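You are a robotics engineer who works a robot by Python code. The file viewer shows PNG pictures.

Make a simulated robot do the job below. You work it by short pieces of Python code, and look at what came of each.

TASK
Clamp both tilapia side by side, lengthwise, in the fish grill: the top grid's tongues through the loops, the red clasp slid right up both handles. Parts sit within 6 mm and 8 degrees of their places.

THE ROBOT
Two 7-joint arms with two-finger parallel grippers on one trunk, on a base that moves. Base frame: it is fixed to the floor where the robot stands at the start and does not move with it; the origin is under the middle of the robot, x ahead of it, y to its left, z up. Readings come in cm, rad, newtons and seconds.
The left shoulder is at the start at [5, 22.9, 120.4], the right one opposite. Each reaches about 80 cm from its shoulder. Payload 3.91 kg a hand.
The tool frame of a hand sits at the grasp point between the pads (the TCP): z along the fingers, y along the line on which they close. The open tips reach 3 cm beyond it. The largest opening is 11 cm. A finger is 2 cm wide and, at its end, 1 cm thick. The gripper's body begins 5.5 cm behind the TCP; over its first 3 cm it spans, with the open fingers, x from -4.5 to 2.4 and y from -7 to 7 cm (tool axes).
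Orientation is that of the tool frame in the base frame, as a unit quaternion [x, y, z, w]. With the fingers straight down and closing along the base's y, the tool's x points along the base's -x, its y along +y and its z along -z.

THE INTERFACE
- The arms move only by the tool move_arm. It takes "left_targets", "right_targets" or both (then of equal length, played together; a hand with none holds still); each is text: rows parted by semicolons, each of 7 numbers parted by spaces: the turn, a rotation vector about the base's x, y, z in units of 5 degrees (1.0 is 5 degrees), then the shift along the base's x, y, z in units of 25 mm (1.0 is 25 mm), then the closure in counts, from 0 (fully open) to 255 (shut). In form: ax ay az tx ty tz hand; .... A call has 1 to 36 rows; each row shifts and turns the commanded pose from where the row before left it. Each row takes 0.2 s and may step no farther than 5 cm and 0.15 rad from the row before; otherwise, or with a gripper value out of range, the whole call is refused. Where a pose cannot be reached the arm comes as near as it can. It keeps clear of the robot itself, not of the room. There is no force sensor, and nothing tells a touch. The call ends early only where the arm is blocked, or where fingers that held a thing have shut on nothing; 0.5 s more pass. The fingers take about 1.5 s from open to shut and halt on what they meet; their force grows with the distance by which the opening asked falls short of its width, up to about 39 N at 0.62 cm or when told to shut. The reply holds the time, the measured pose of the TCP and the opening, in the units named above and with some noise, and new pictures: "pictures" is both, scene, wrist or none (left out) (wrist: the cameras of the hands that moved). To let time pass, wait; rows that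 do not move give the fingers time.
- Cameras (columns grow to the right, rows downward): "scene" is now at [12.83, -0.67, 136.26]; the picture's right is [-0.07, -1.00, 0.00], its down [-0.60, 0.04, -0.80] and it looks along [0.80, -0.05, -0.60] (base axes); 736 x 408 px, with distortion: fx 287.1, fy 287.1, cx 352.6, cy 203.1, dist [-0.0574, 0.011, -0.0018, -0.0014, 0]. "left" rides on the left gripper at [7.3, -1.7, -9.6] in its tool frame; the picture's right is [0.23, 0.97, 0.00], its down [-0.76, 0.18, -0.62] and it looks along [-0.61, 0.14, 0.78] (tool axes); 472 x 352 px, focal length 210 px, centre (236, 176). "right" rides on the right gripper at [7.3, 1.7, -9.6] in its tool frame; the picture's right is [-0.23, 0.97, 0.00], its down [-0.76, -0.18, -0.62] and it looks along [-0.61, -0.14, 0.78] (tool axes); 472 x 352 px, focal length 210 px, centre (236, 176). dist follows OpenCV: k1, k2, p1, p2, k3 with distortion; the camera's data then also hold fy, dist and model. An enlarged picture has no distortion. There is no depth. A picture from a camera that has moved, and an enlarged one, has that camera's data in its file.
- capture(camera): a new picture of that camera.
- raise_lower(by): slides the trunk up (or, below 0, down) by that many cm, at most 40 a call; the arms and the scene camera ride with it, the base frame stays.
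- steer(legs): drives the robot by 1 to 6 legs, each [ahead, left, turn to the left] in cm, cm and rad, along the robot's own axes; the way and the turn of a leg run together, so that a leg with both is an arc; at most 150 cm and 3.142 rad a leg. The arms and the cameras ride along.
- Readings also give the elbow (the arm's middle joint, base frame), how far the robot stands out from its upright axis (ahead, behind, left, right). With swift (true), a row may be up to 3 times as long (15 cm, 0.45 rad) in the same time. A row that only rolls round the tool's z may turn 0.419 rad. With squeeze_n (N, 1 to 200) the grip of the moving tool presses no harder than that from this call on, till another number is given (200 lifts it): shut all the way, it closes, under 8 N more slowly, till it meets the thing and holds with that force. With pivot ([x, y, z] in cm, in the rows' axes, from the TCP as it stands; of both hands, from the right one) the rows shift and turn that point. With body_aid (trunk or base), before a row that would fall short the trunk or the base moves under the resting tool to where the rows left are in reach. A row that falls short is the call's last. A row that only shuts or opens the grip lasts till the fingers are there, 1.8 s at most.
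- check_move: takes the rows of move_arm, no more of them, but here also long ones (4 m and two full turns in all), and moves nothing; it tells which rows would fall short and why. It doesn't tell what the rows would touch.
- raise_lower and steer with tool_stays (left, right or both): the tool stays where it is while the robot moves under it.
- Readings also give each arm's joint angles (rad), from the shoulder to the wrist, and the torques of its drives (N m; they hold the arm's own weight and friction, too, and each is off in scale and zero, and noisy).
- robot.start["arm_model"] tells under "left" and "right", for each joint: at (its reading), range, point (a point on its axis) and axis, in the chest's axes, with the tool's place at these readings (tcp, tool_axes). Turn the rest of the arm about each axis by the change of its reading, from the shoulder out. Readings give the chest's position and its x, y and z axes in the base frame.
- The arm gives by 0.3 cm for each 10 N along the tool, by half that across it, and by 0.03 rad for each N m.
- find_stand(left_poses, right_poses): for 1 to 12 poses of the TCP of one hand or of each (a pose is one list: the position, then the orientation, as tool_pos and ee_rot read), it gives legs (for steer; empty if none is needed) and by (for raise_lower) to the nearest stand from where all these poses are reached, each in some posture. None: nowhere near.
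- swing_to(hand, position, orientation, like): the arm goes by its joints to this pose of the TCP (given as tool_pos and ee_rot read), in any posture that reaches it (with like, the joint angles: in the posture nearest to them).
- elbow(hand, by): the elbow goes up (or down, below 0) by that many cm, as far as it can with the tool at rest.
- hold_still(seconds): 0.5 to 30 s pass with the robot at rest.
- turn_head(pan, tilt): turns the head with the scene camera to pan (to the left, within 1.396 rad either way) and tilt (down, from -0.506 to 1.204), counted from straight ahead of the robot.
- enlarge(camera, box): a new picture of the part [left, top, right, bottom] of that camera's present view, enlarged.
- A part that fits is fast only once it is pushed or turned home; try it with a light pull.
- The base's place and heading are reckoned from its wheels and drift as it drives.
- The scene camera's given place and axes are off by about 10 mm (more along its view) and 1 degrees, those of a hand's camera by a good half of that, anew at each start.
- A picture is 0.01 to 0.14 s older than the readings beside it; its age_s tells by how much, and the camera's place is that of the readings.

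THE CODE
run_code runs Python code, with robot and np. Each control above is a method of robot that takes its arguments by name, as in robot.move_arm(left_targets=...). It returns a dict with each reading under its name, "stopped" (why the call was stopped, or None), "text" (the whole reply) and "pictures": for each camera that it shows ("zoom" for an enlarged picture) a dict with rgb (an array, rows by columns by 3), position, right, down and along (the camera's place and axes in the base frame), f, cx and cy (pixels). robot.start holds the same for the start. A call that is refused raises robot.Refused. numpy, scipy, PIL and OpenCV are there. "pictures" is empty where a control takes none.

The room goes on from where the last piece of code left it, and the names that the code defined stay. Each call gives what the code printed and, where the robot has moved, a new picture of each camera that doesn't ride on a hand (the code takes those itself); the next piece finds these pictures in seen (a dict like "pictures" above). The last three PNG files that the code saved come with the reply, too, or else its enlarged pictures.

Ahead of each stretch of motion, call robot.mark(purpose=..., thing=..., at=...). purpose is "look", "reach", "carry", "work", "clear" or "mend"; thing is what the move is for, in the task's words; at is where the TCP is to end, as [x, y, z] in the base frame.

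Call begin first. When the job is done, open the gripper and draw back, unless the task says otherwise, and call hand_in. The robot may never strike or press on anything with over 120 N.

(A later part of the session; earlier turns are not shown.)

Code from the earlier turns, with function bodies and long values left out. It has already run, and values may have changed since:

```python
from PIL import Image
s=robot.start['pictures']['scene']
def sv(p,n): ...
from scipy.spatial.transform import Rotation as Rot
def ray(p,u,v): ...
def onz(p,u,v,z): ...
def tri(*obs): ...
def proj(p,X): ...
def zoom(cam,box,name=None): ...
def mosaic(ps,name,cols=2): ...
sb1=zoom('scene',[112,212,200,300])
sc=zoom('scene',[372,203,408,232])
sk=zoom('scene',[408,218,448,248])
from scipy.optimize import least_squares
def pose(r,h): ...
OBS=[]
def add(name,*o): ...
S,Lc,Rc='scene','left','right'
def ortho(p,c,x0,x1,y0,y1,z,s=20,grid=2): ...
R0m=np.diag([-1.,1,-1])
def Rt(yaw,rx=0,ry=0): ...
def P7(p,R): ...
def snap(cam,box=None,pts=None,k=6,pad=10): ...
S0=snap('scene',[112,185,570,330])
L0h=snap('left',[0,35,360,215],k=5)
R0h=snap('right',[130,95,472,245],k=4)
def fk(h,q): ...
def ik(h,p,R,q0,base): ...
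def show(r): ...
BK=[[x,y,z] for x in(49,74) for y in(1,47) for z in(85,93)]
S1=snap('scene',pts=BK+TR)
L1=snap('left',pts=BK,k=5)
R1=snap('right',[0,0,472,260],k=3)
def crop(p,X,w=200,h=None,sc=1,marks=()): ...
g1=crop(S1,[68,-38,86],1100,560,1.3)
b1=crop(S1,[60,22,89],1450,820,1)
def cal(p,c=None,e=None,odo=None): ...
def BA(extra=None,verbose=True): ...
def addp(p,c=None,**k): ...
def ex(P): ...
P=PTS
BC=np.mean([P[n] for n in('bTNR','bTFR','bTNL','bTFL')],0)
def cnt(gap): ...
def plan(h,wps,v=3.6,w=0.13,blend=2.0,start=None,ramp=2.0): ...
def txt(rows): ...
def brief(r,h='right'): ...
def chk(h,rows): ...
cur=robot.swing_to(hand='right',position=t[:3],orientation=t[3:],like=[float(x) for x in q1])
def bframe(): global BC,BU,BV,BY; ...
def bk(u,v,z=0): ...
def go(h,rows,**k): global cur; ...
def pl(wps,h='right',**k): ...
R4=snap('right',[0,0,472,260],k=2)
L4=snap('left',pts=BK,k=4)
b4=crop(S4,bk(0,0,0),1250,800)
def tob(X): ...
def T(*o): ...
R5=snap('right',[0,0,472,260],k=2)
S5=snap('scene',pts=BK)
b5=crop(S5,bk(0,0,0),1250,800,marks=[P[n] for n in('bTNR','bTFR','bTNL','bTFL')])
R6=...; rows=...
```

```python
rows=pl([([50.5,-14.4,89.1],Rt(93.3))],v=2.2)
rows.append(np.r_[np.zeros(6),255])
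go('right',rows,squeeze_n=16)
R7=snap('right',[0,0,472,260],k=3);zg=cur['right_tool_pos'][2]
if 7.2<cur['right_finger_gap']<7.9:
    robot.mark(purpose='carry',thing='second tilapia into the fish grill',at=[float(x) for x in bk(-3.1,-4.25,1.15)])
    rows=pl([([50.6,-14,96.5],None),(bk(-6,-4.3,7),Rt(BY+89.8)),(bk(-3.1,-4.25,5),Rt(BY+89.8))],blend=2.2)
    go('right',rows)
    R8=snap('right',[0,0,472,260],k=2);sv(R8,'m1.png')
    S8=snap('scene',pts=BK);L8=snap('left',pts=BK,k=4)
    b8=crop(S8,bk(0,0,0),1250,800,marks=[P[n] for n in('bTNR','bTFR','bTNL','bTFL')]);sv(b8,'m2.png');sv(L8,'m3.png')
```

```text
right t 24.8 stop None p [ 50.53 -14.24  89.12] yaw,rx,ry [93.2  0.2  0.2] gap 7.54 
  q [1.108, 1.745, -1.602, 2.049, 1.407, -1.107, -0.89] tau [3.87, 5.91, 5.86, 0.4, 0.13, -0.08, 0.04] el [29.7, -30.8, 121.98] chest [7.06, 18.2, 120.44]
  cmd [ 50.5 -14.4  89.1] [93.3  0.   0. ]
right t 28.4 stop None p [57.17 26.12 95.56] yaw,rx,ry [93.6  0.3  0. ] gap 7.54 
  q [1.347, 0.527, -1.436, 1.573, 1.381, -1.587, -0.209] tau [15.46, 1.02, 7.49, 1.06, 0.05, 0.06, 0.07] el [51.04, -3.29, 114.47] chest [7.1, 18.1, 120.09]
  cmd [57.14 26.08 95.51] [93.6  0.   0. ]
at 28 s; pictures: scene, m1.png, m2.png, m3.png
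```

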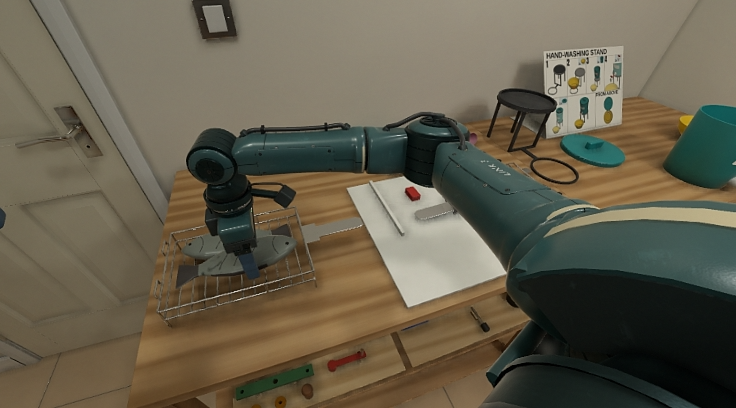

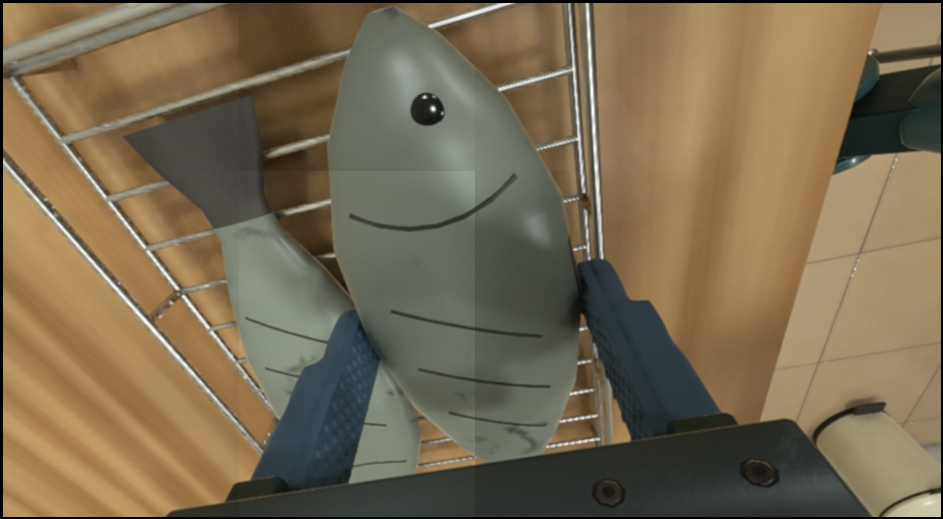

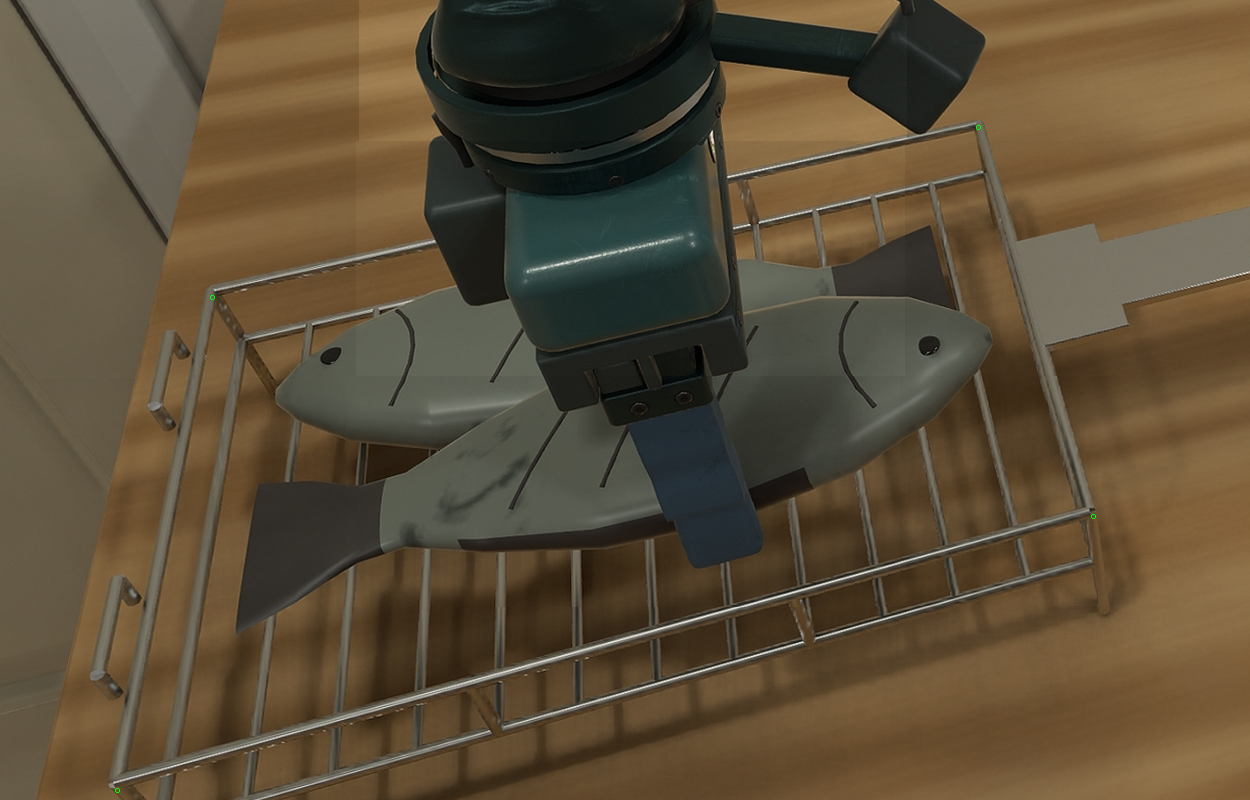

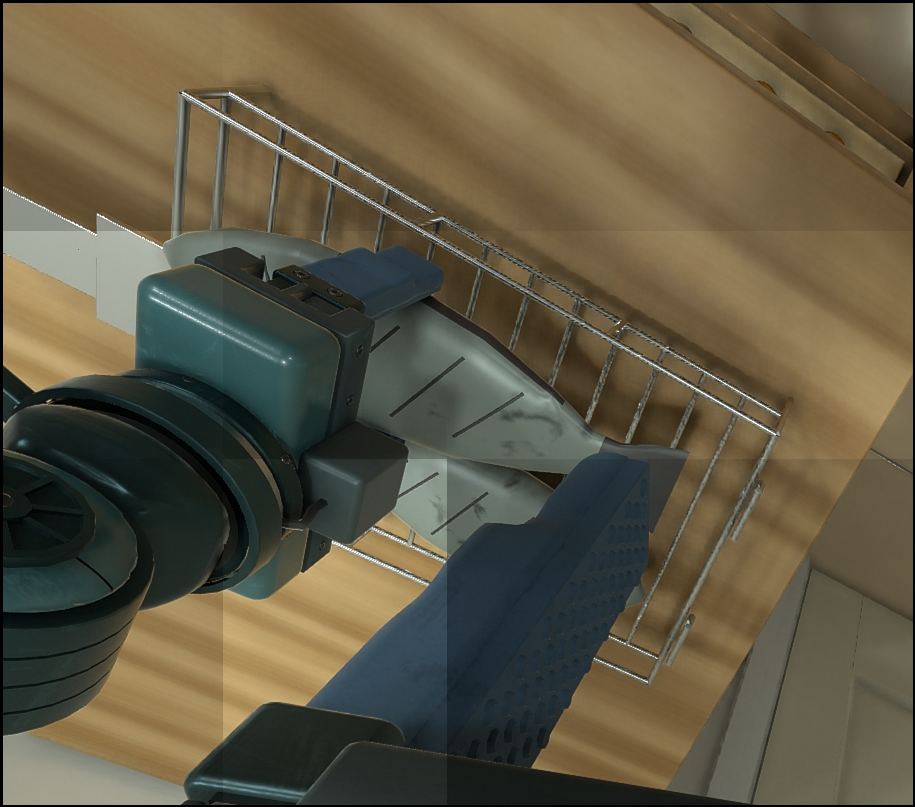

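```python
for n,o in dict(tailN=[(b8,237,631),(L8,689,452)],ftipR=[(b8,762,553),(L8,401,247)],ftipL=[(b8,692,569),(L8,444,269)],NR=[(b8,1091,512),(L8,184,94)],NL=[(b8,115,785),(L8,777,434)],eye=[(b8,929,345),(R8,428,109)]).items():
    X,e=T(*o);print(n,tob(X),e)
print('tcp',tob(cur['right_tool_pos']))
for uv in[(589,10),(599,250),(6,160),(153,321),(255,448)]: print(tob(onz(cal(R8),*uv,BC[2])))
for uv in[(280,222),(317,255),(345,290),(418,420)]: print('fish edge',tob(onz(cal(R8),*uv,89.3)))
```

```text
tailN [10.08 -6.91  2.05] [0.05, 0.05]
ftipR [-3.98 -8.93  1.92] [0.01, 0.01]
ftipL [-2.08 -9.15  2.3 ] [0.03, 0.03]
NR [-13.48  -9.28   0.02] [0.02, 0.02]
NL [13.52 -9.37  0.17] [0.01, 0.01]
eye [-9.81 -4.78  4.28] [0.05, 0.05]
tcp [-3.07 -4.21  5.05]
[-10.44  -9.27   0.  ]
[-3.16 -9.18  0.  ]
[-11.08   9.73   0.  ]
[-4.38  9.52  0.  ]
[4.3  9.99 0.  ]
fish edge [-6.7   2.69 -1.21]
fish edge [-5.07  1.93 -1.21]
fish edge [-3.25  1.5  -1.21]
fish edge [ 5.54  1.03 -1.21]
at 28 s; pictures: none, as the robot has not moved
```

```python
rows=pl([(bk(-2.85,-4.08,3.4),None),(bk(-2.85,-4.08,1.15),None)],v=1.2,blend=0.4)
go('right',rows)
R9=snap('right',[0,0,472,260],k=2);sv(R9,'m1.png')
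S9=snap('scene',pts=BK);b9=crop(S9,bk(0,0,0),1250,800,marks=[P[n] for n in('bTNR','bTFR','bTNL','bTFL')]);sv(b9,'m2.png')
```

```text
right t 29.9 stop None p [57.43 26.35 91.65] yaw,rx,ry [93.6  0.3  0. ] gap 7.54 
  q [1.285, 0.504, -1.463, 1.52, 1.325, -1.522, -0.234] tau [15.79, 0.11, 7.43, 1.08, 0.1, -0.02, 0.03] el [50.79, -3.07, 112.5] chest [7.1, 18.09, 120.09]
  cmd [57.29 26.34 91.66] [93.6  0.   0. ]
at 30 s; pictures: scene, m1.png, m2.png
```

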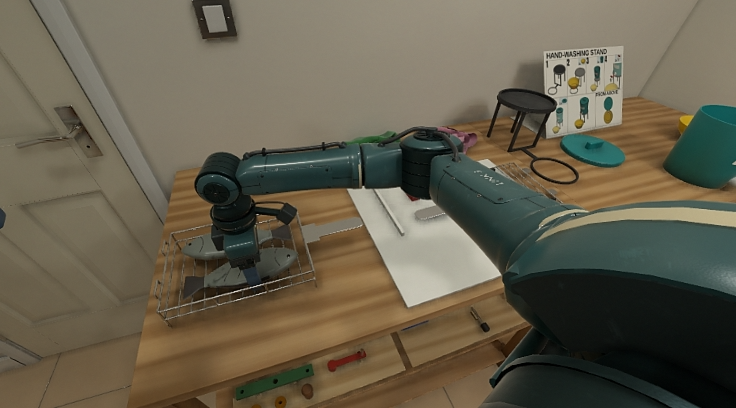

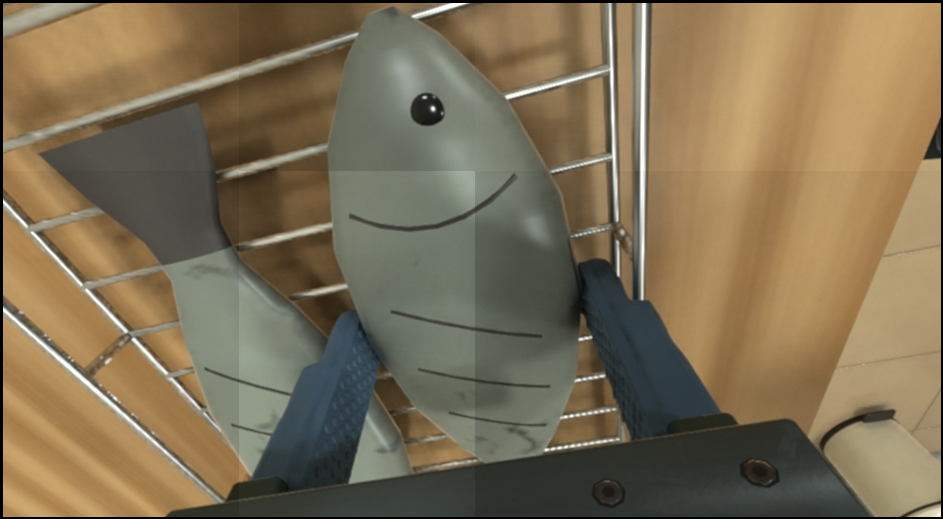

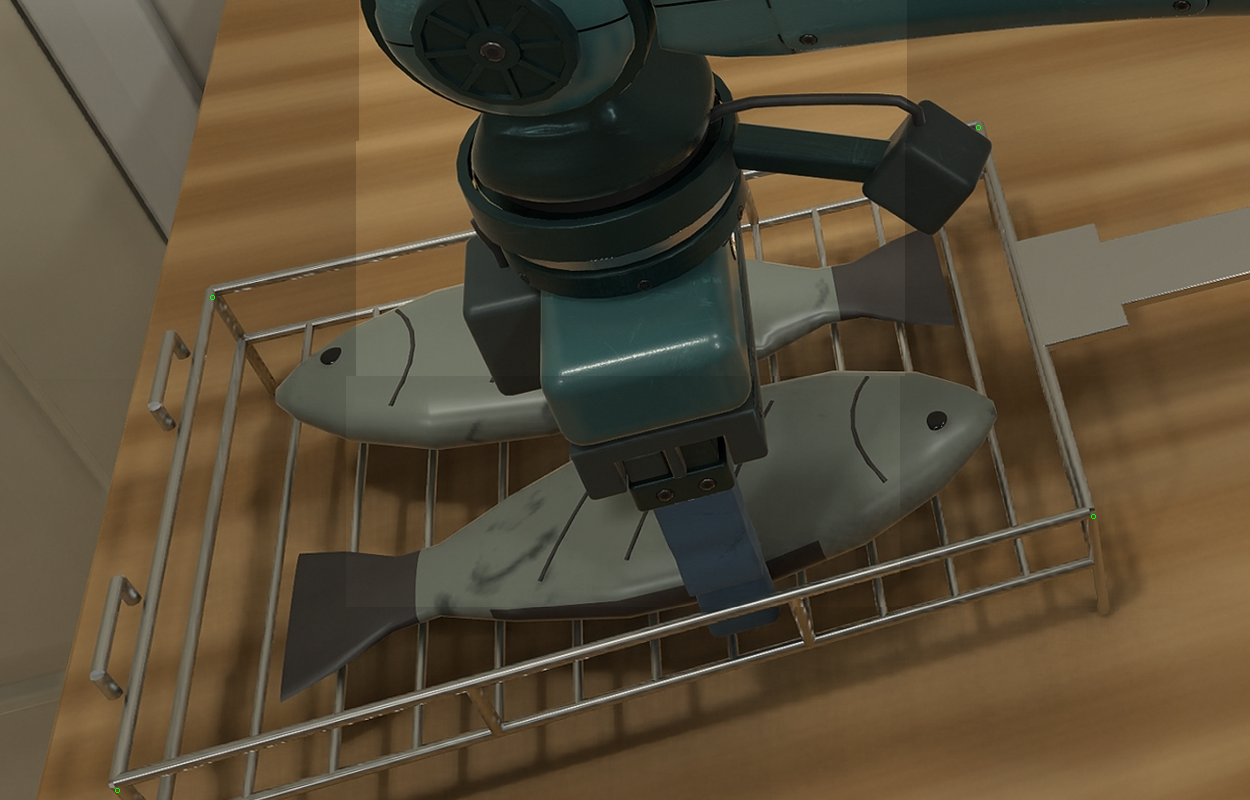

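```python
addp(R6,gShN=(165,190),gTipN=(346,476),gTipF=(264,497),trayNL=(910,622),trayFL=(192,741),eye1=(661,125),s1F=(618,355),s1N=(784,389),t1N=(833,624),t1F=(718,643))
BA(ex,verbose=False);bframe()
def fitpose(obs,x0,prior=None):
    def f(x):
        R=Rot.from_euler('yxz',x[3:6],degrees=True).as_matrix();r=[]
        for p,u,v,M in obs:
            q=cal(p,p.get('cam'));X=x[:3]+R@np.array(M(x[6:]) if callable(M) else M);r+=list((proj(q,X)-[u,v])*((X-q['position'])@q['along'])/q['f'])
        if prior: r+=list(prior(x))
        return np.array(r)
    sol=least_squares(f,np.array(x0,float));print('res cm',sol.fun.round(2));return sol.x
for o in OBS: o[1]['cam']=o[0]
sk['cam']=S;sc['cam']=S
# model axes as the grid lies now: x away, y toward the handle
GM=dict(gridNL=[-9.45,13.47,0],gridFL=[9.45,13.47,0],gridFR=[9.45,-13.47,0],gridNR=[-9.45,-13.47,0],
 gShN=lambda a:[-a[0],a[1],a[2]],gShF=lambda a:[a[0],a[1],a[2]],gTipN=lambda a:[-a[3],a[4],a[2]],gTipF=lambda a:[a[3],a[4],a[2]])
xg=fitpose([(o[1],o[2],o[3],GM[o[4]]) for o in OBS if o[4] in GM],[67.5,-38,86.5,-3.7,0,5.6,2.5,16.3,0.2,1.6,25.5]);print(xg.round(2))
Rg=Rot.from_euler('yxz',xg[3:6],degrees=True).as_matrix();Gc=xg[:3]
def ong(p,u,v,z=0,R=None,C=None):
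    R=Rg if R is None else R;C=Gc if C is None else C
    o,d=ray(cal(p),u,v);o=R.T@(o-C);d=R.T@d;return (o+d*(z-o[2])/d[2]).round(2)
print('tongues',[ong(g1,*uv) for uv in[(932,160),(957,167),(977,184),(976,193),(1146,327),(1173,333),(1200,354),(1199,365)]])
print('tip',ong(R6,348,503,.2),ong(R6,302,516,.2),ong(R6,133,203,.2),ong(R6,35,240,.2))
def box(c,h): return [np.array(c)+np.array(h)*[a,b,d] for a in(-1,1) for b in(-1,1) for d in(-1,1)]
kn=[Gc+Rg@m for m in box([0,14.95,1.2],[.8,.8,1.0])];kc=np.mean(kn,0);print(kc)
mosaic([crop(S0,kc,120,sc=4,marks=kn),crop(S1,kc,120,sc=4,marks=kn),crop(R1,kc,120,sc=4,marks=kn),crop(R0h,kc,96,sc=5,marks=kn),crop(L0h,kc,96,sc=5,marks=kn),crop(R6,kc,320,sc=1.5,marks=kn)],'m1.png',3)
sv(R7,'m2.png')
```

```text
cost 102.5 378 g [-0.04  0.08  0.18] odo [-0.124  0.263 -0.002]
scene [-0.12 -0.06  0.13] [-0.18 -0.89  1.04]
left [ 0.66  0.08 -0.07] [-0.36  0.38 -0.47]
right [-0.07 -0.01  0.41] [-0.   -0.54 -0.65]
[61.18544864 29.45696537 90.52640986] 3.8665752329067415 26.942284204665523 18.91057980613035
res cm [-0.03 -0.09 -0.05 -0.1   0.15 -0.09  0.07  0.06  0.05 -0.07 -0.17  0.13
  0.14 -0.13 -0.13  0.1   0.11 -0.03 -0.04 -0.05  0.02  0.01  0.04 -0.01
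  0.03  0.06  0.08  0.05  0.03  0.05  0.09  0.04  0.04 -0.    0.01  0.01
 -0.04 -0.05 -0.02  0.04  0.01 -0.02  0.06  0.01 -0.   -0.05 -0.15 -0.02
 -0.2  -0.03  0.06  0.04  0.02  0.01  0.13  0.09]
[ 6.751e+01 -3.783e+01  8.648e+01 -3.680e+00  7.000e-02  5.500e+00
  2.510e+00  1.647e+01  1.300e-01  1.570e+00  2.544e+01]
tongues [array([  6.23, -15.23,   0.  ]), array([  5.57, -15.82,   0.  ]), array([  4.5 , -15.74,   0.  ]), array([  4.09, -15.28,   0.  ]), array([ -3.79, -15.15,   0.  ]), array([ -4.35, -15.8 ,   0.  ]), array([ -5.49, -15.78,   0.  ]), array([ -5.91, -15.27,   0.  ])]
tip [-0.99 26.4   0.2 ] [ 0.86 26.39  0.2 ] [-1.54 16.45  0.2 ] [ 1.55 16.47  0.2 ]
[ 65.99916439 -22.9583309   87.69414407]
at 30 s; pictures: m1.png, m2.png
```

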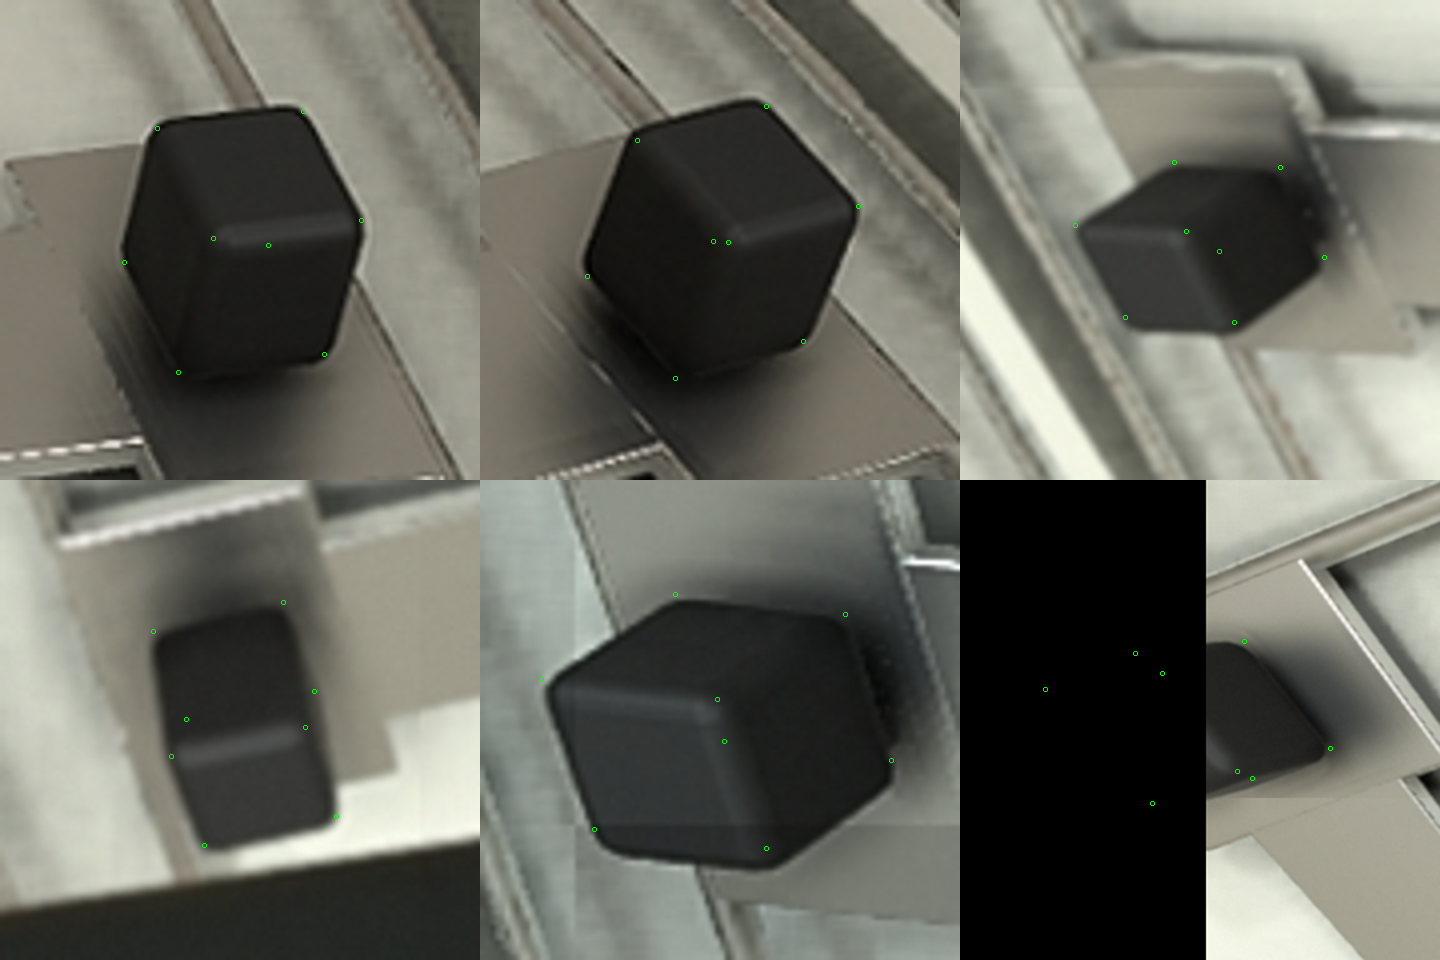

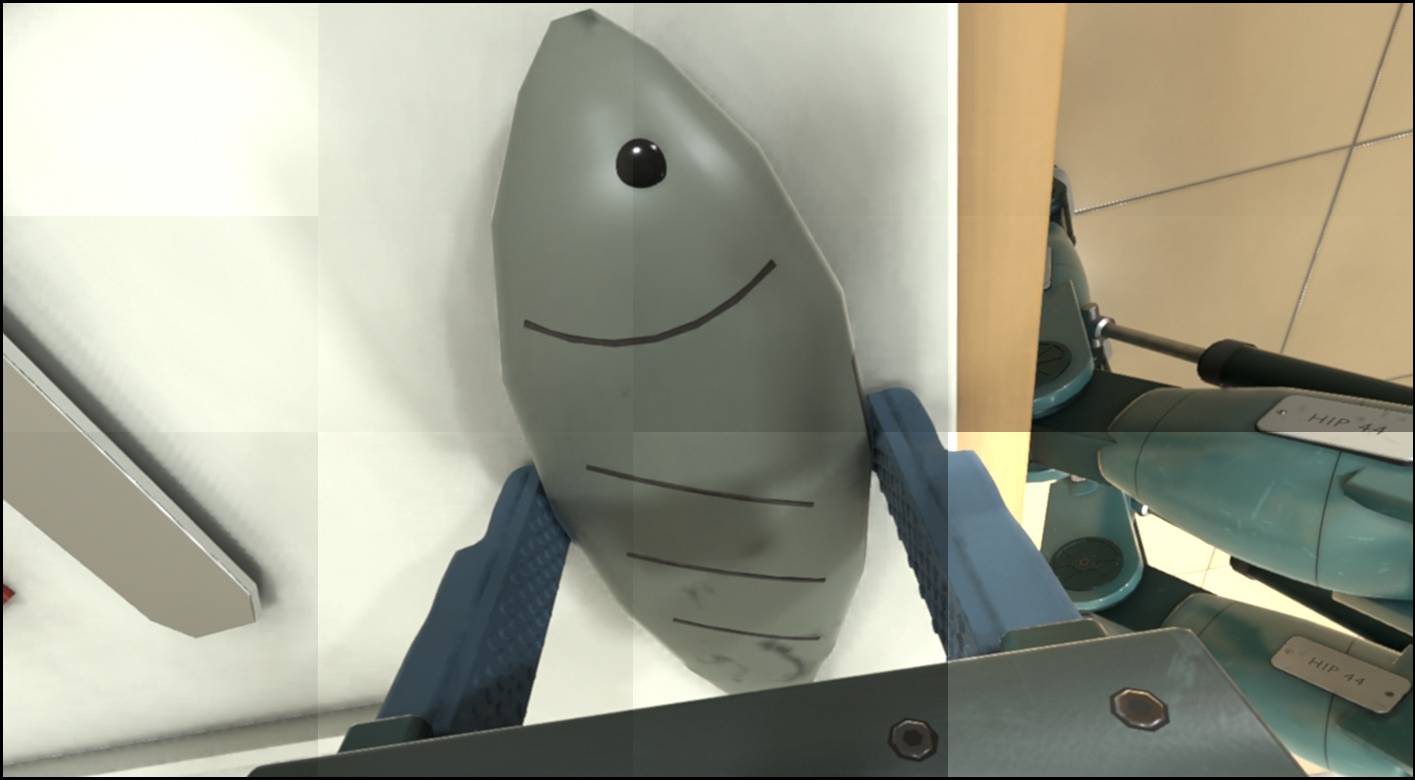

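```python
for n,o in dict(FtF=[(b4,172,338),(sb1,355,80),(L1,839,826)],FtN=[(b4,156,411),(sb1,326,123),(L1,863,778)],NtF=[(b4,119,584),(sb1,261,225),(L1,918,668),(R1,1256,524)],NtN=[(b4,99,681),(sb1,224,278),(L1,948,609),(R1,1292,484)],NbN=[(b4,118,699),(sb1,237,293),(L1,951,599),(R1,1280,472)]).items():
    X,e=T(*o);print(n,tob(X),e)
Rk=Rg@R0m
pk=Gc+Rg@[0.05,14.92,3.5]
robot.mark(purpose='clear',thing='second tilapia',at=[float(x) for x in bk(-2.85,-4.1,7.5)])
rows=pl([(bk(-2.85,-4.1,1.1),None,cnt(8.1))],v=1.2)
rows.append(np.r_[np.zeros(6),rows[-1][6]])
go('right',rows)
if cur['right_finger_gap']>7.9:
    robot.mark(purpose='reach',thing="top grid's knob",at=[float(x) for x in pk])
    rows=pl([(bk(-2.85,-4.1,8),None,cnt(8.1)),(Gc+Rg@[0,18,11.5],Rk,cnt(4.0)),(Gc+Rg@[0.05,14.92,7.5],Rk)],blend=1.6)
    chk('right',rows)
    go('right',rows)
    R10=snap('right',[0,0,472,260],k=3);sv(crop(R10,kc,1400,900,marks=kn),'m1.png')
    S10=snap('scene',pts=BK);L10=snap('left',pts=BK,k=4)
    mosaic([ortho(S10,S,49,73,12,46,89.5,s=21,grid=2),ortho(L10,Lc,49,73,12,46,89.5,s=21,grid=2)],'m3.png')
```

```text
FtF [13.99  6.59  1.01] [0.08, 0.01, 0.07]
FtN [13.96  3.25  1.13] [0.08, 0.02, 0.06]
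NtF [13.91 -3.48  1.15] [0.1, 0.04, 0.02, 0.07]
NtN [13.91 -6.63  1.23] [0.05, 0.05, 0.08, 0.15]
NbN [13.85 -6.69  0.26] [0.02, 0.03, 0.03, 0.07]
right t 30.7 stop None p [57.36 26.39 91.62] yaw,rx,ry [93.6  0.3  0. ] gap 8.12 
  q [1.285, 0.504, -1.463, 1.524, 1.325, -1.522, -0.23] tau [14.36, 0.46, 6.68, 0.94, 0.13, -0.07, 0.03] el [50.79, -3.07, 112.5] chest [7.09, 18.09, 120.09]
  cmd [57.29 26.34 91.63] [93.6  0.   0. ]
19 every row is in reach
right t 35.1 stop None p [ 65.65 -22.98  94.08] yaw,rx,ry [ 5.5  0.4 -3.9] gap 3.94 
  q [1.098, 1.522, -1.307, 1.374, 1.58, -1.293, 0.148] tau [7.5, 7.54, 6.93, -0.28, 0.03, -0.03, 0.09] el [35.51, -28.25, 119.21] chest [7.07, 18.22, 120.32]
  cmd [ 65.65 -23.03  93.98] [ 5.5  0.4 -3.7]
at 35 s; pictures: scene, m1.png, m3.png
```

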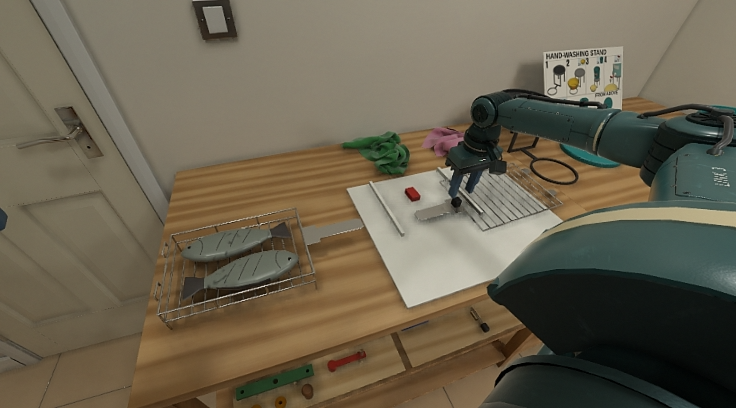

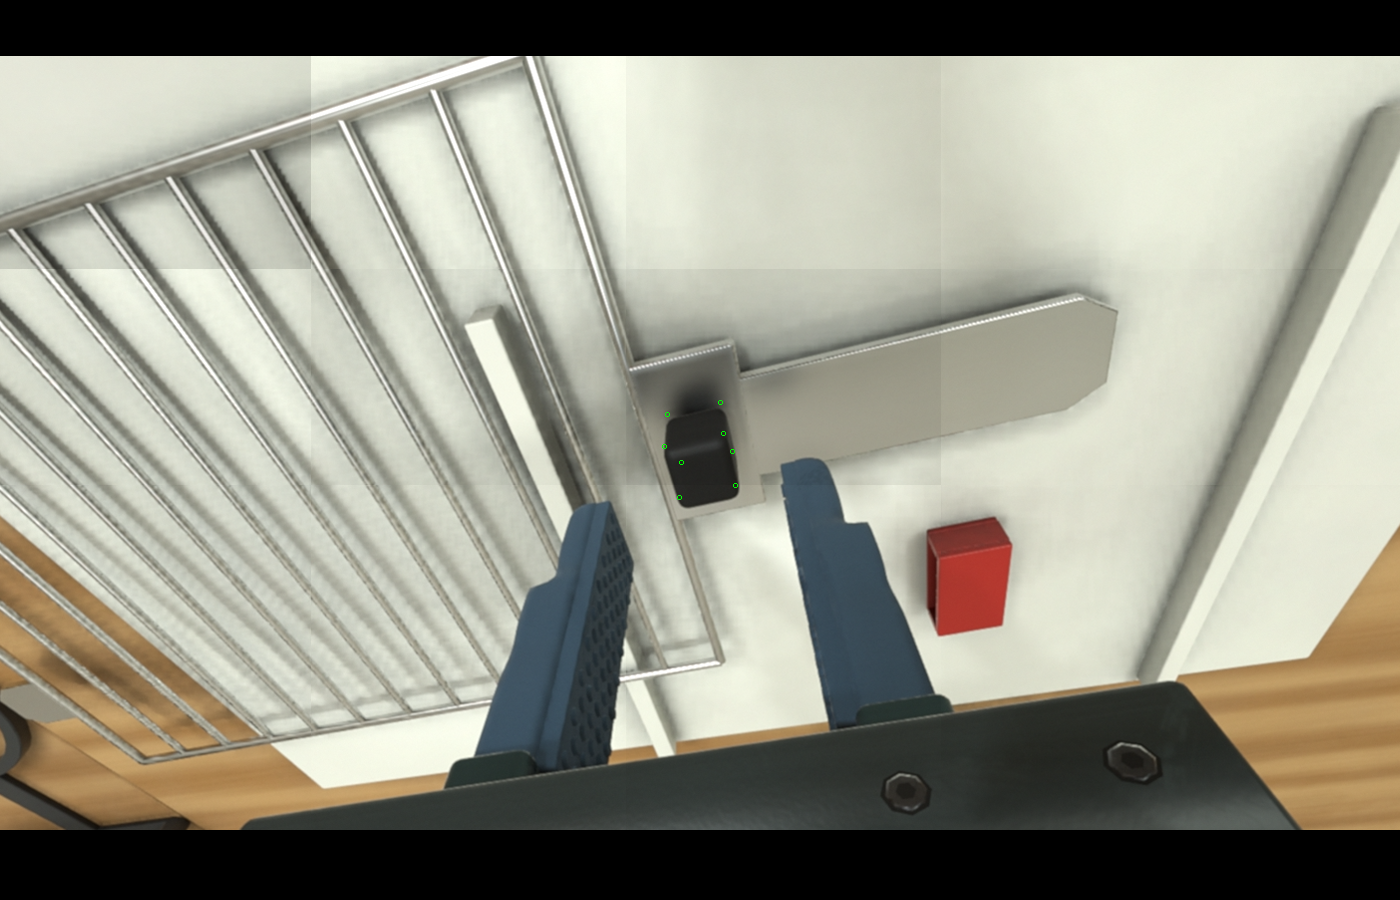

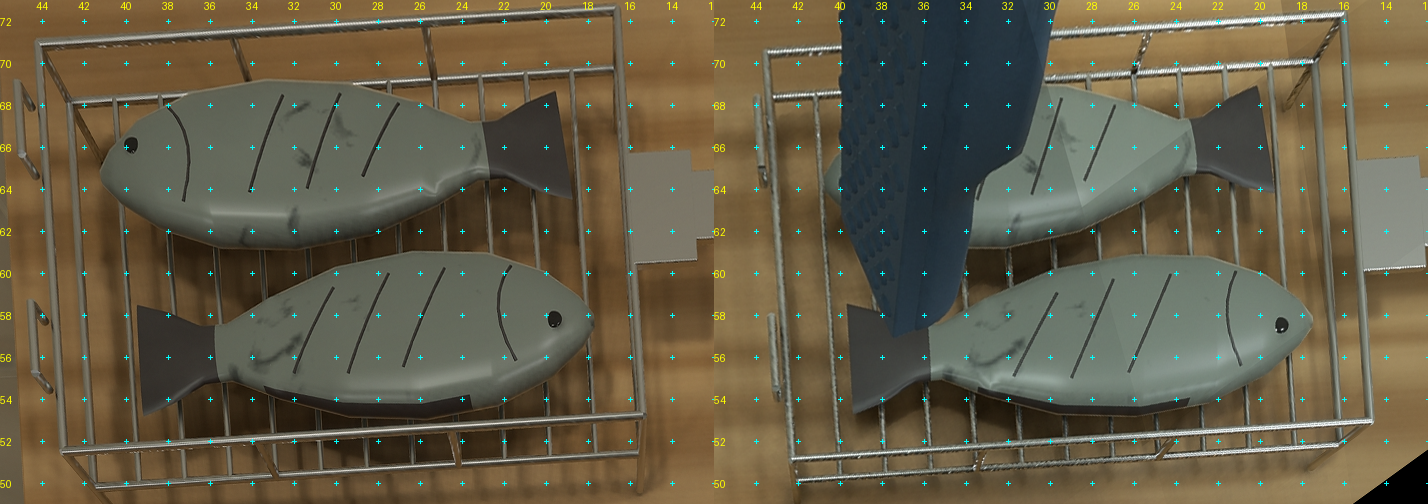

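```python
r10=crop(R10,kc,1400,900)
b10=crop(S10,bk(-4,0,0),1450,860,marks=[P[n] for n in('bTNR','bTFR','bTNL','bTFL')]);sv(b10,'m1.png')
L10=snap('left',pts=BK,k=5);sv(L10,'m2.png')
addp(r10,gridNL=(531,58),gridFL=(719,662),gridFR=(144,761),gShN=(732,345),gShF=(765,501),gTipN=(1083,298),gTipF=(1065,410),trayFL=(1309,657),trayFR=(324,788))
xg=fitpose([(o[1],o[2],o[3],GM[o[4]]) for o in OBS if o[4] in GM],xg);print(xg.round(2))
```

```text
res cm [-0.04 -0.12 -0.02 -0.04  0.14 -0.07  0.12  0.11  0.05 -0.01 -0.16  0.17
  0.14 -0.07 -0.11  0.15  0.13  0.02 -0.08 -0.07  0.01 -0.05  0.02 -0.1
 -0.03  0.01  0.06  0.02  0.01 -0.01  0.05  0.01  0.01 -0.03  0.02 -0.04
 -0.04 -0.13 -0.02  0.    0.01 -0.08  0.05 -0.01 -0.01 -0.08 -0.23 -0.07
 -0.29 -0.03 -0.01  0.02 -0.03 -0.01  0.07  0.08 -0.09 -0.24  0.02 -0.22
 -0.05 -0.22  0.01 -0.17 -0.02 -0.18 -0.09 -0.17  0.   -0.18]
[ 6.759e+01 -3.786e+01  8.647e+01 -3.880e+00 -2.000e-02  5.500e+00
  2.520e+00  1.647e+01  1.400e-01  1.570e+00  2.547e+01]
at 35 s; pictures: m1.png, m2.png
```

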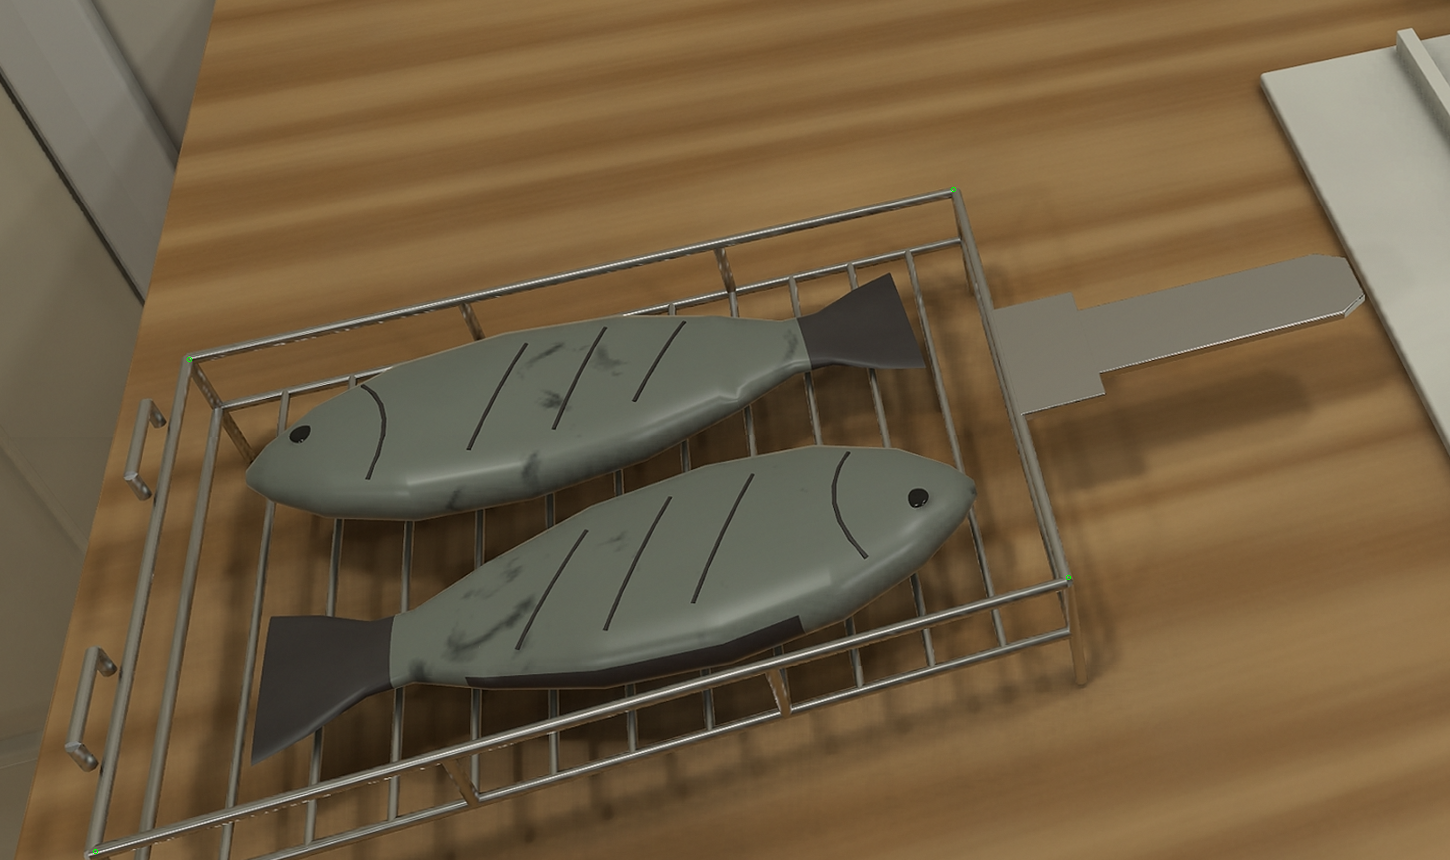

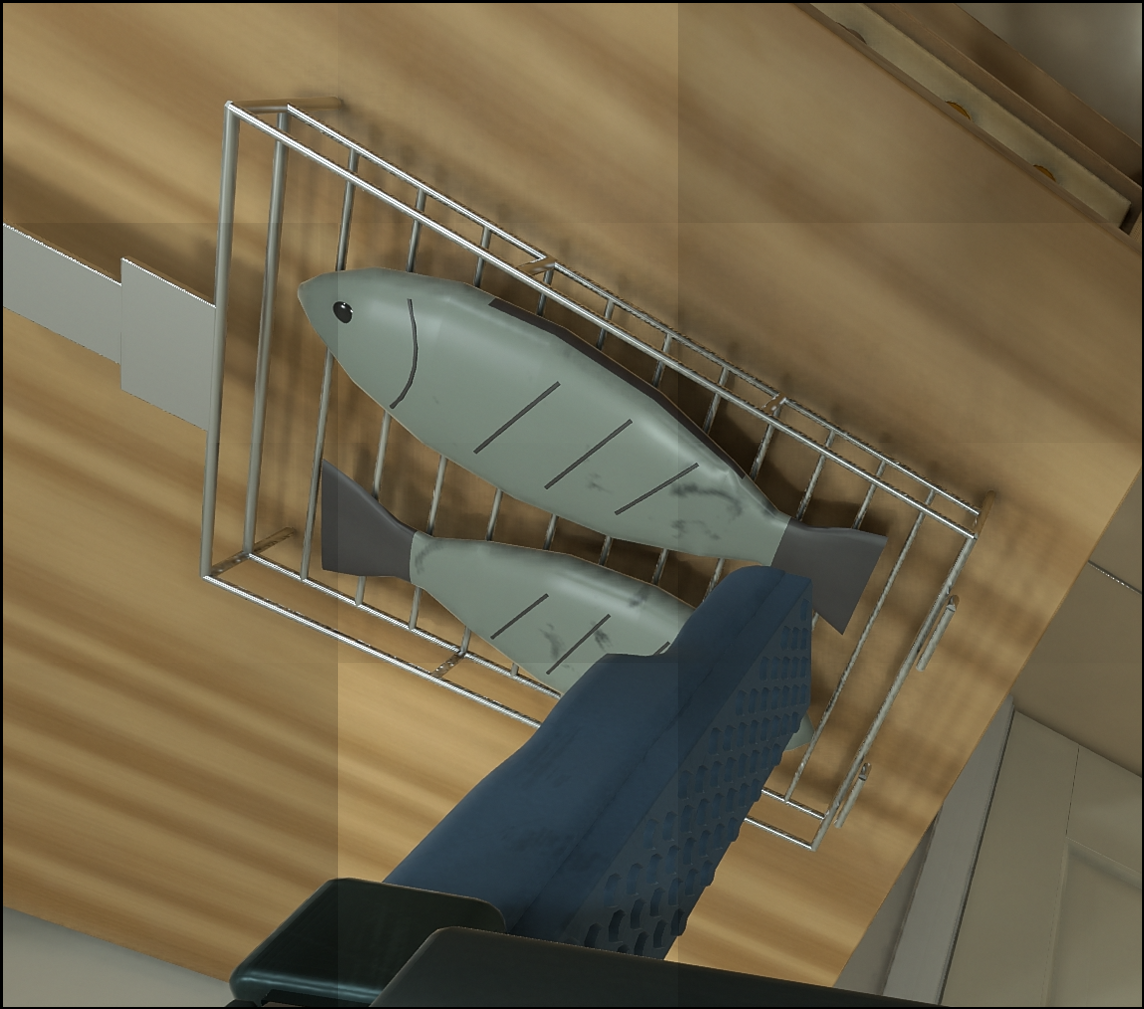

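```python
BA(ex,verbose=False);bframe()
xg=fitpose([(o[1],o[2],o[3],GM[o[4]]) for o in OBS if o[4] in GM],xg);print(xg.round(2))
for n,o in dict(NR=[(b10,1066,582),(L10,233,106)],FR=[(b10,955,193),(L10,206,575)],NL=[(b10,93,854),(L10,973,536)],FL=[(b10,190,360),(L10,814,847)],
  A_tailN=[(b10,924,368),(L10,324,458)],A_tailF=[(b10,890,272),(L10,322,570)],A_nose=[(b10,246,475),(L10,813,745)],A_s3N=[(b10,634,401),(L10,548,594)],A_s2N=[(b10,555,429),(L10,609,615)],A_s1N=[(b10,469,449),(L10,668,643)],
  B_tailN=[(b10,251,764),(L10,887,536)],B_tailF=[(b10,270,616),(L10,842,634)],B_nose=[(b10,976,489),(L10,298,289)],B_eye=[(b10,918,497),(L10,342,311)],B_gN=[(b10,866,557),(L10,410,299)],B_gF=[(b10,848,452),(L10,392,407)],B_s1N=[(b10,694,603),(L10,559,383)]).items():
    X,e=T(*o);print(n,tob(X),e)
```

```text
cost 152.7 396 g [-0.03  0.12  0.04] odo [-0.104  0.224 -0.001]
scene [ 0.15 -0.    0.07] [-0.2  -0.84  0.87]
left [ 0.56  0.   -0.12] [-0.35  0.45 -0.68]
right [-0.38 -0.03  0.32] [-0.07 -0.56 -0.9 ]
[61.23422486 29.39549001 90.75784598] 3.912920520528584 26.948724769008145 18.959117372930177
res cm [-0.01 -0.08 -0.05 -0.06  0.16 -0.09  0.07  0.07  0.05 -0.06 -0.18  0.12
  0.15 -0.11 -0.11  0.1   0.13 -0.03 -0.06 -0.05  0.    0.01  0.01 -0.03
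 -0.01  0.04  0.08  0.06  0.02  0.04  0.08  0.05  0.03  0.01  0.02  0.02
 -0.01 -0.08  0.    0.06  0.02 -0.03  0.07  0.04  0.01 -0.03 -0.18 -0.04
 -0.27 -0.   -0.02  0.04 -0.01  0.01  0.09  0.11 -0.06 -0.12  0.06 -0.07
 -0.04 -0.08  0.05 -0.02  0.02 -0.02 -0.05 -0.01  0.04 -0.01]
[ 67.6  -37.91  86.87  -3.96  -0.15   5.52   2.52  16.46   0.14   1.57
  25.44]
NR [-13.36  -9.73   0.11] [0.01, 0.01]
FR [-13.45   9.26   0.03] [0.0, 0.0]
NL [13.49 -9.62  0.06] [0.0, 0.0]
FL [13.45  9.41 -0.06] [0.04, 0.04]
A_tailN [-10.8    2.66  -2.13] [0.01, 0.01]
A_tailF [-10.41   8.13  -2.22] [0.01, 0.01]
A_nose [11.35  4.03 -0.73] [0.06, 0.06]
A_s3N [-1.06  2.72 -0.39] [0.02, 0.02]
A_s2N [ 1.48  2.16 -0.22] [0.0, 0.0]
A_s1N [4.11 1.89 0.1 ] [0.01, 0.01]
B_tailN [10.39 -7.03 -1.41] [0.01, 0.01]
B_tailF [10.38 -1.68 -1.45] [0.02, 0.02]
B_nose [-11.5   -4.5   -0.76] [0.05, 0.05]
B_eye [-9.62 -4.96  0.11] [0.01, 0.01]
B_gN [-7.67 -6.59 -0.11] [0.0, 0.0]
B_gF [-7.72 -2.19 -0.11] [0.01, 0.01]
B_s1N [-2.44 -6.52 -0.17] [0.01, 0.01]
at 35 s; pictures: none, as the robot has not moved
```

```python
Rg=Rot.from_euler('yxz',[-3.85,0,5.5],degrees=True).as_matrix();Gc=np.array([67.62,-37.88,86.65]);Rk=Rg@R0m
pk=Gc+Rg@[0.05,14.92,3.5];print(pk)
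rows=pl([(pk,Rk,cnt(3.2))],v=1.5)
rows.append(np.r_[np.zeros(6),255])
go('right',rows,squeeze_n=200)
PG=pose(cur,'right')
R11=snap('right',[0,0,472,260],k=3);sv(R11,'m1.png')
S11=snap('scene',pts=[[55,-10,86],[80,-56,86],[58,-56,86],[66,-23,97]]);g11=crop(S11,[68,-36,86],1100,600,1.3);sv(g11,'m2.png')
```

```text
[ 66.00571461 -23.04643159  90.14545862]
right t 36.9 stop None p [ 66.04 -23.03  90.19] yaw,rx,ry [ 5.4  0.4 -3.9] gap 1.75 
  q [1.031, 1.473, -1.34, 1.316, 1.59, -1.196, 0.136] tau [7.18, 8.13, 6.43, -0.45, 0.01, 0.06, 0.09] el [36.22, -27.73, 118.39] chest [7.07, 18.22, 120.32]
  cmd [ 66.01 -23.05  90.15] [ 5.5  0.4 -3.8]
at 37 s; pictures: scene, m1.png, m2.png
```

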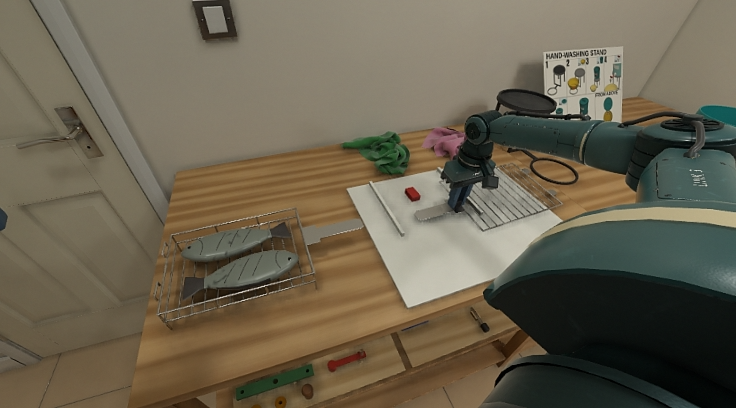

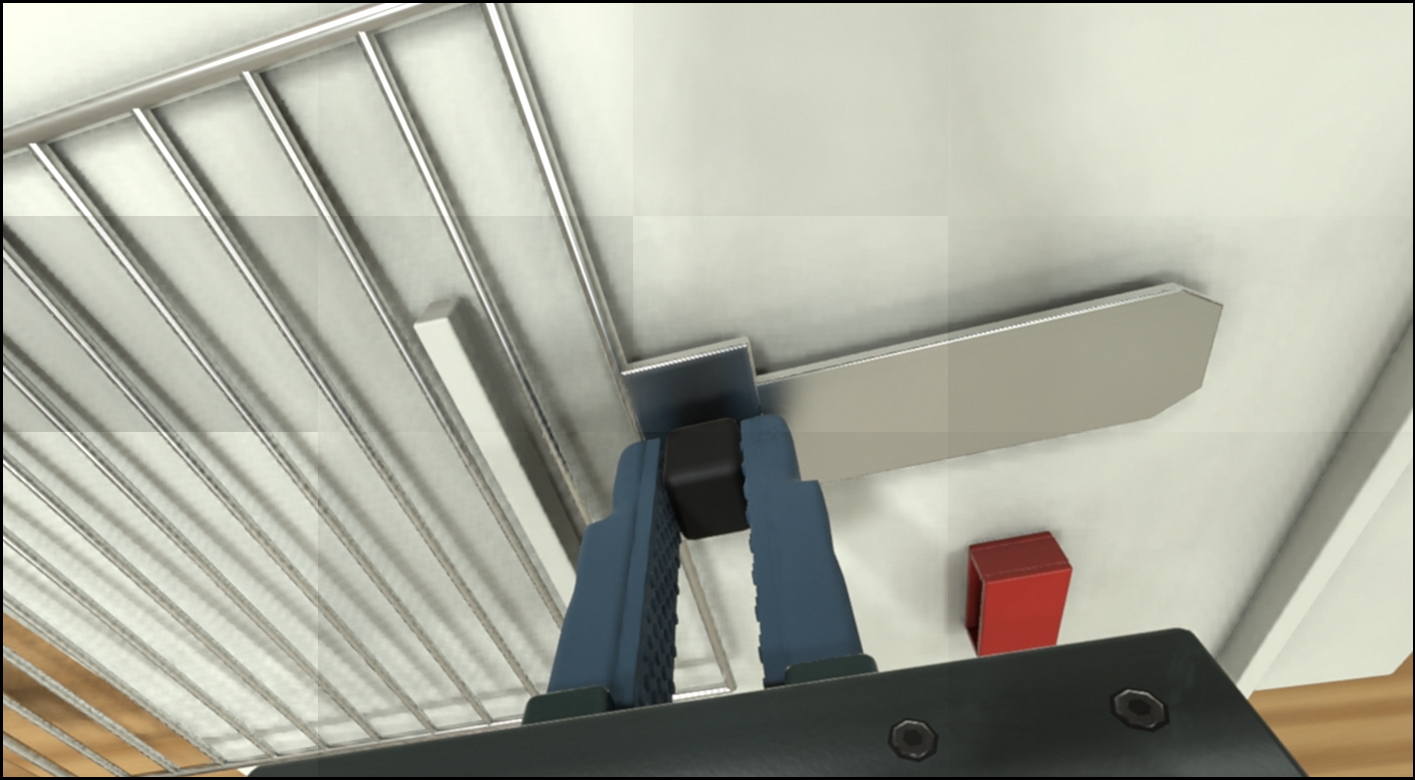

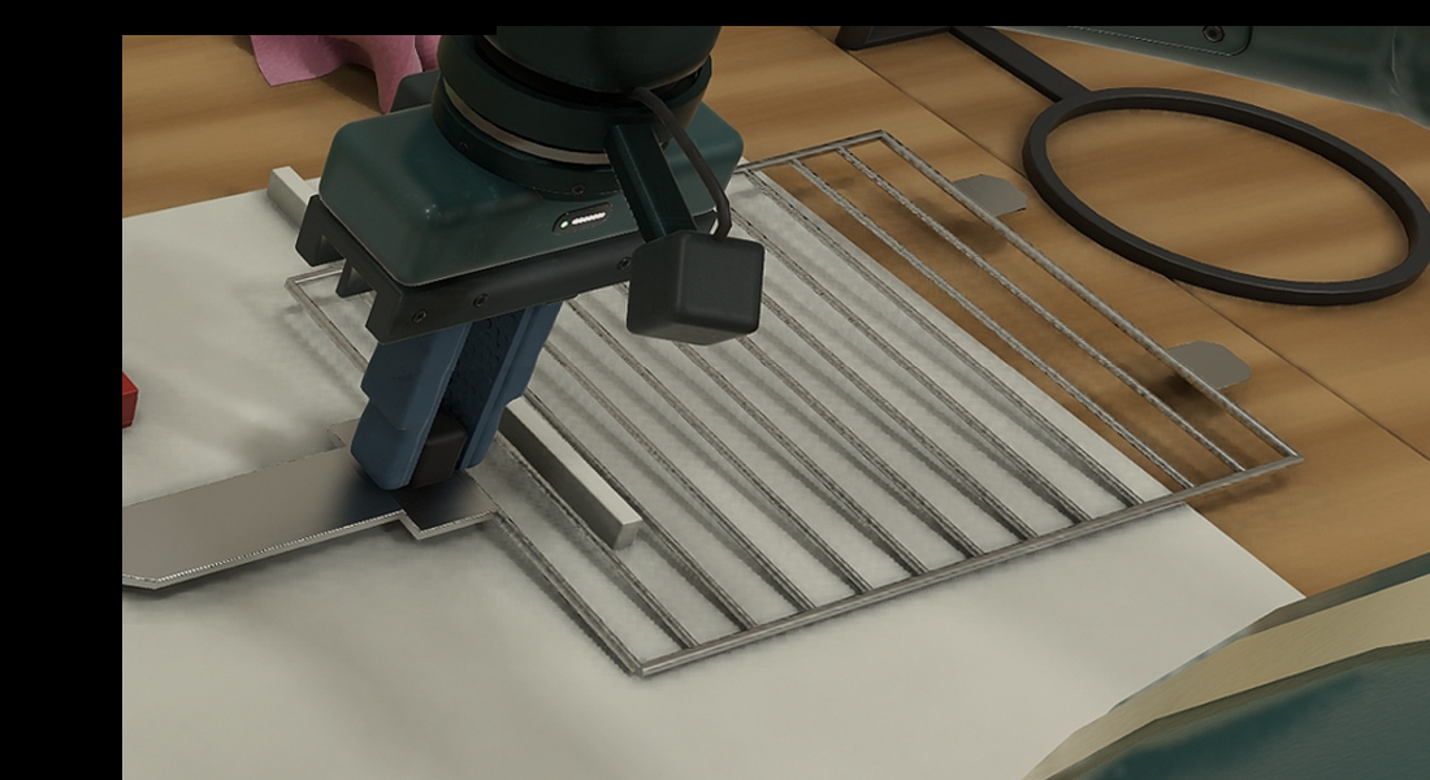

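```python
robot.mark(purpose='carry',thing='top grid to the loops of the fish grill',at=[float(x) for x in bk(-18,0,11)])
rows=pl([(pk+[-0.2,0,3],Rk),([64.8,-21.5,98.5],Rt(7))],v=2.0,blend=1)
go('right',rows)
R12=snap('right',[0,0,472,260],k=3);sv(R12,'m1.png')
print('cloth tops',T((dict(s,cam=S),389,158),(dict(seen['scene'],cam=S),392,133)))
```

```text
right t 38.7 stop None p [ 64.98 -21.51  98.52] yaw,rx,ry [7.2 0.3 0.1] gap 1.75 
  q [1.148, 1.515, -1.211, 1.41, 1.564, -1.504, 0.161] tau [8.07, 6.35, 7.39, -0.08, -0.22, -0.21, 0.02] el [35.77, -28.03, 119.33] chest [7.1, 18.2, 120.32]
  cmd [ 64.8 -21.5  98.5] [ 7.  0. -0.]
cloth tops (array([101.33, -18.93,  90.21]), [0.0, 0.0])
at 39 s; pictures: scene, m1.png
```

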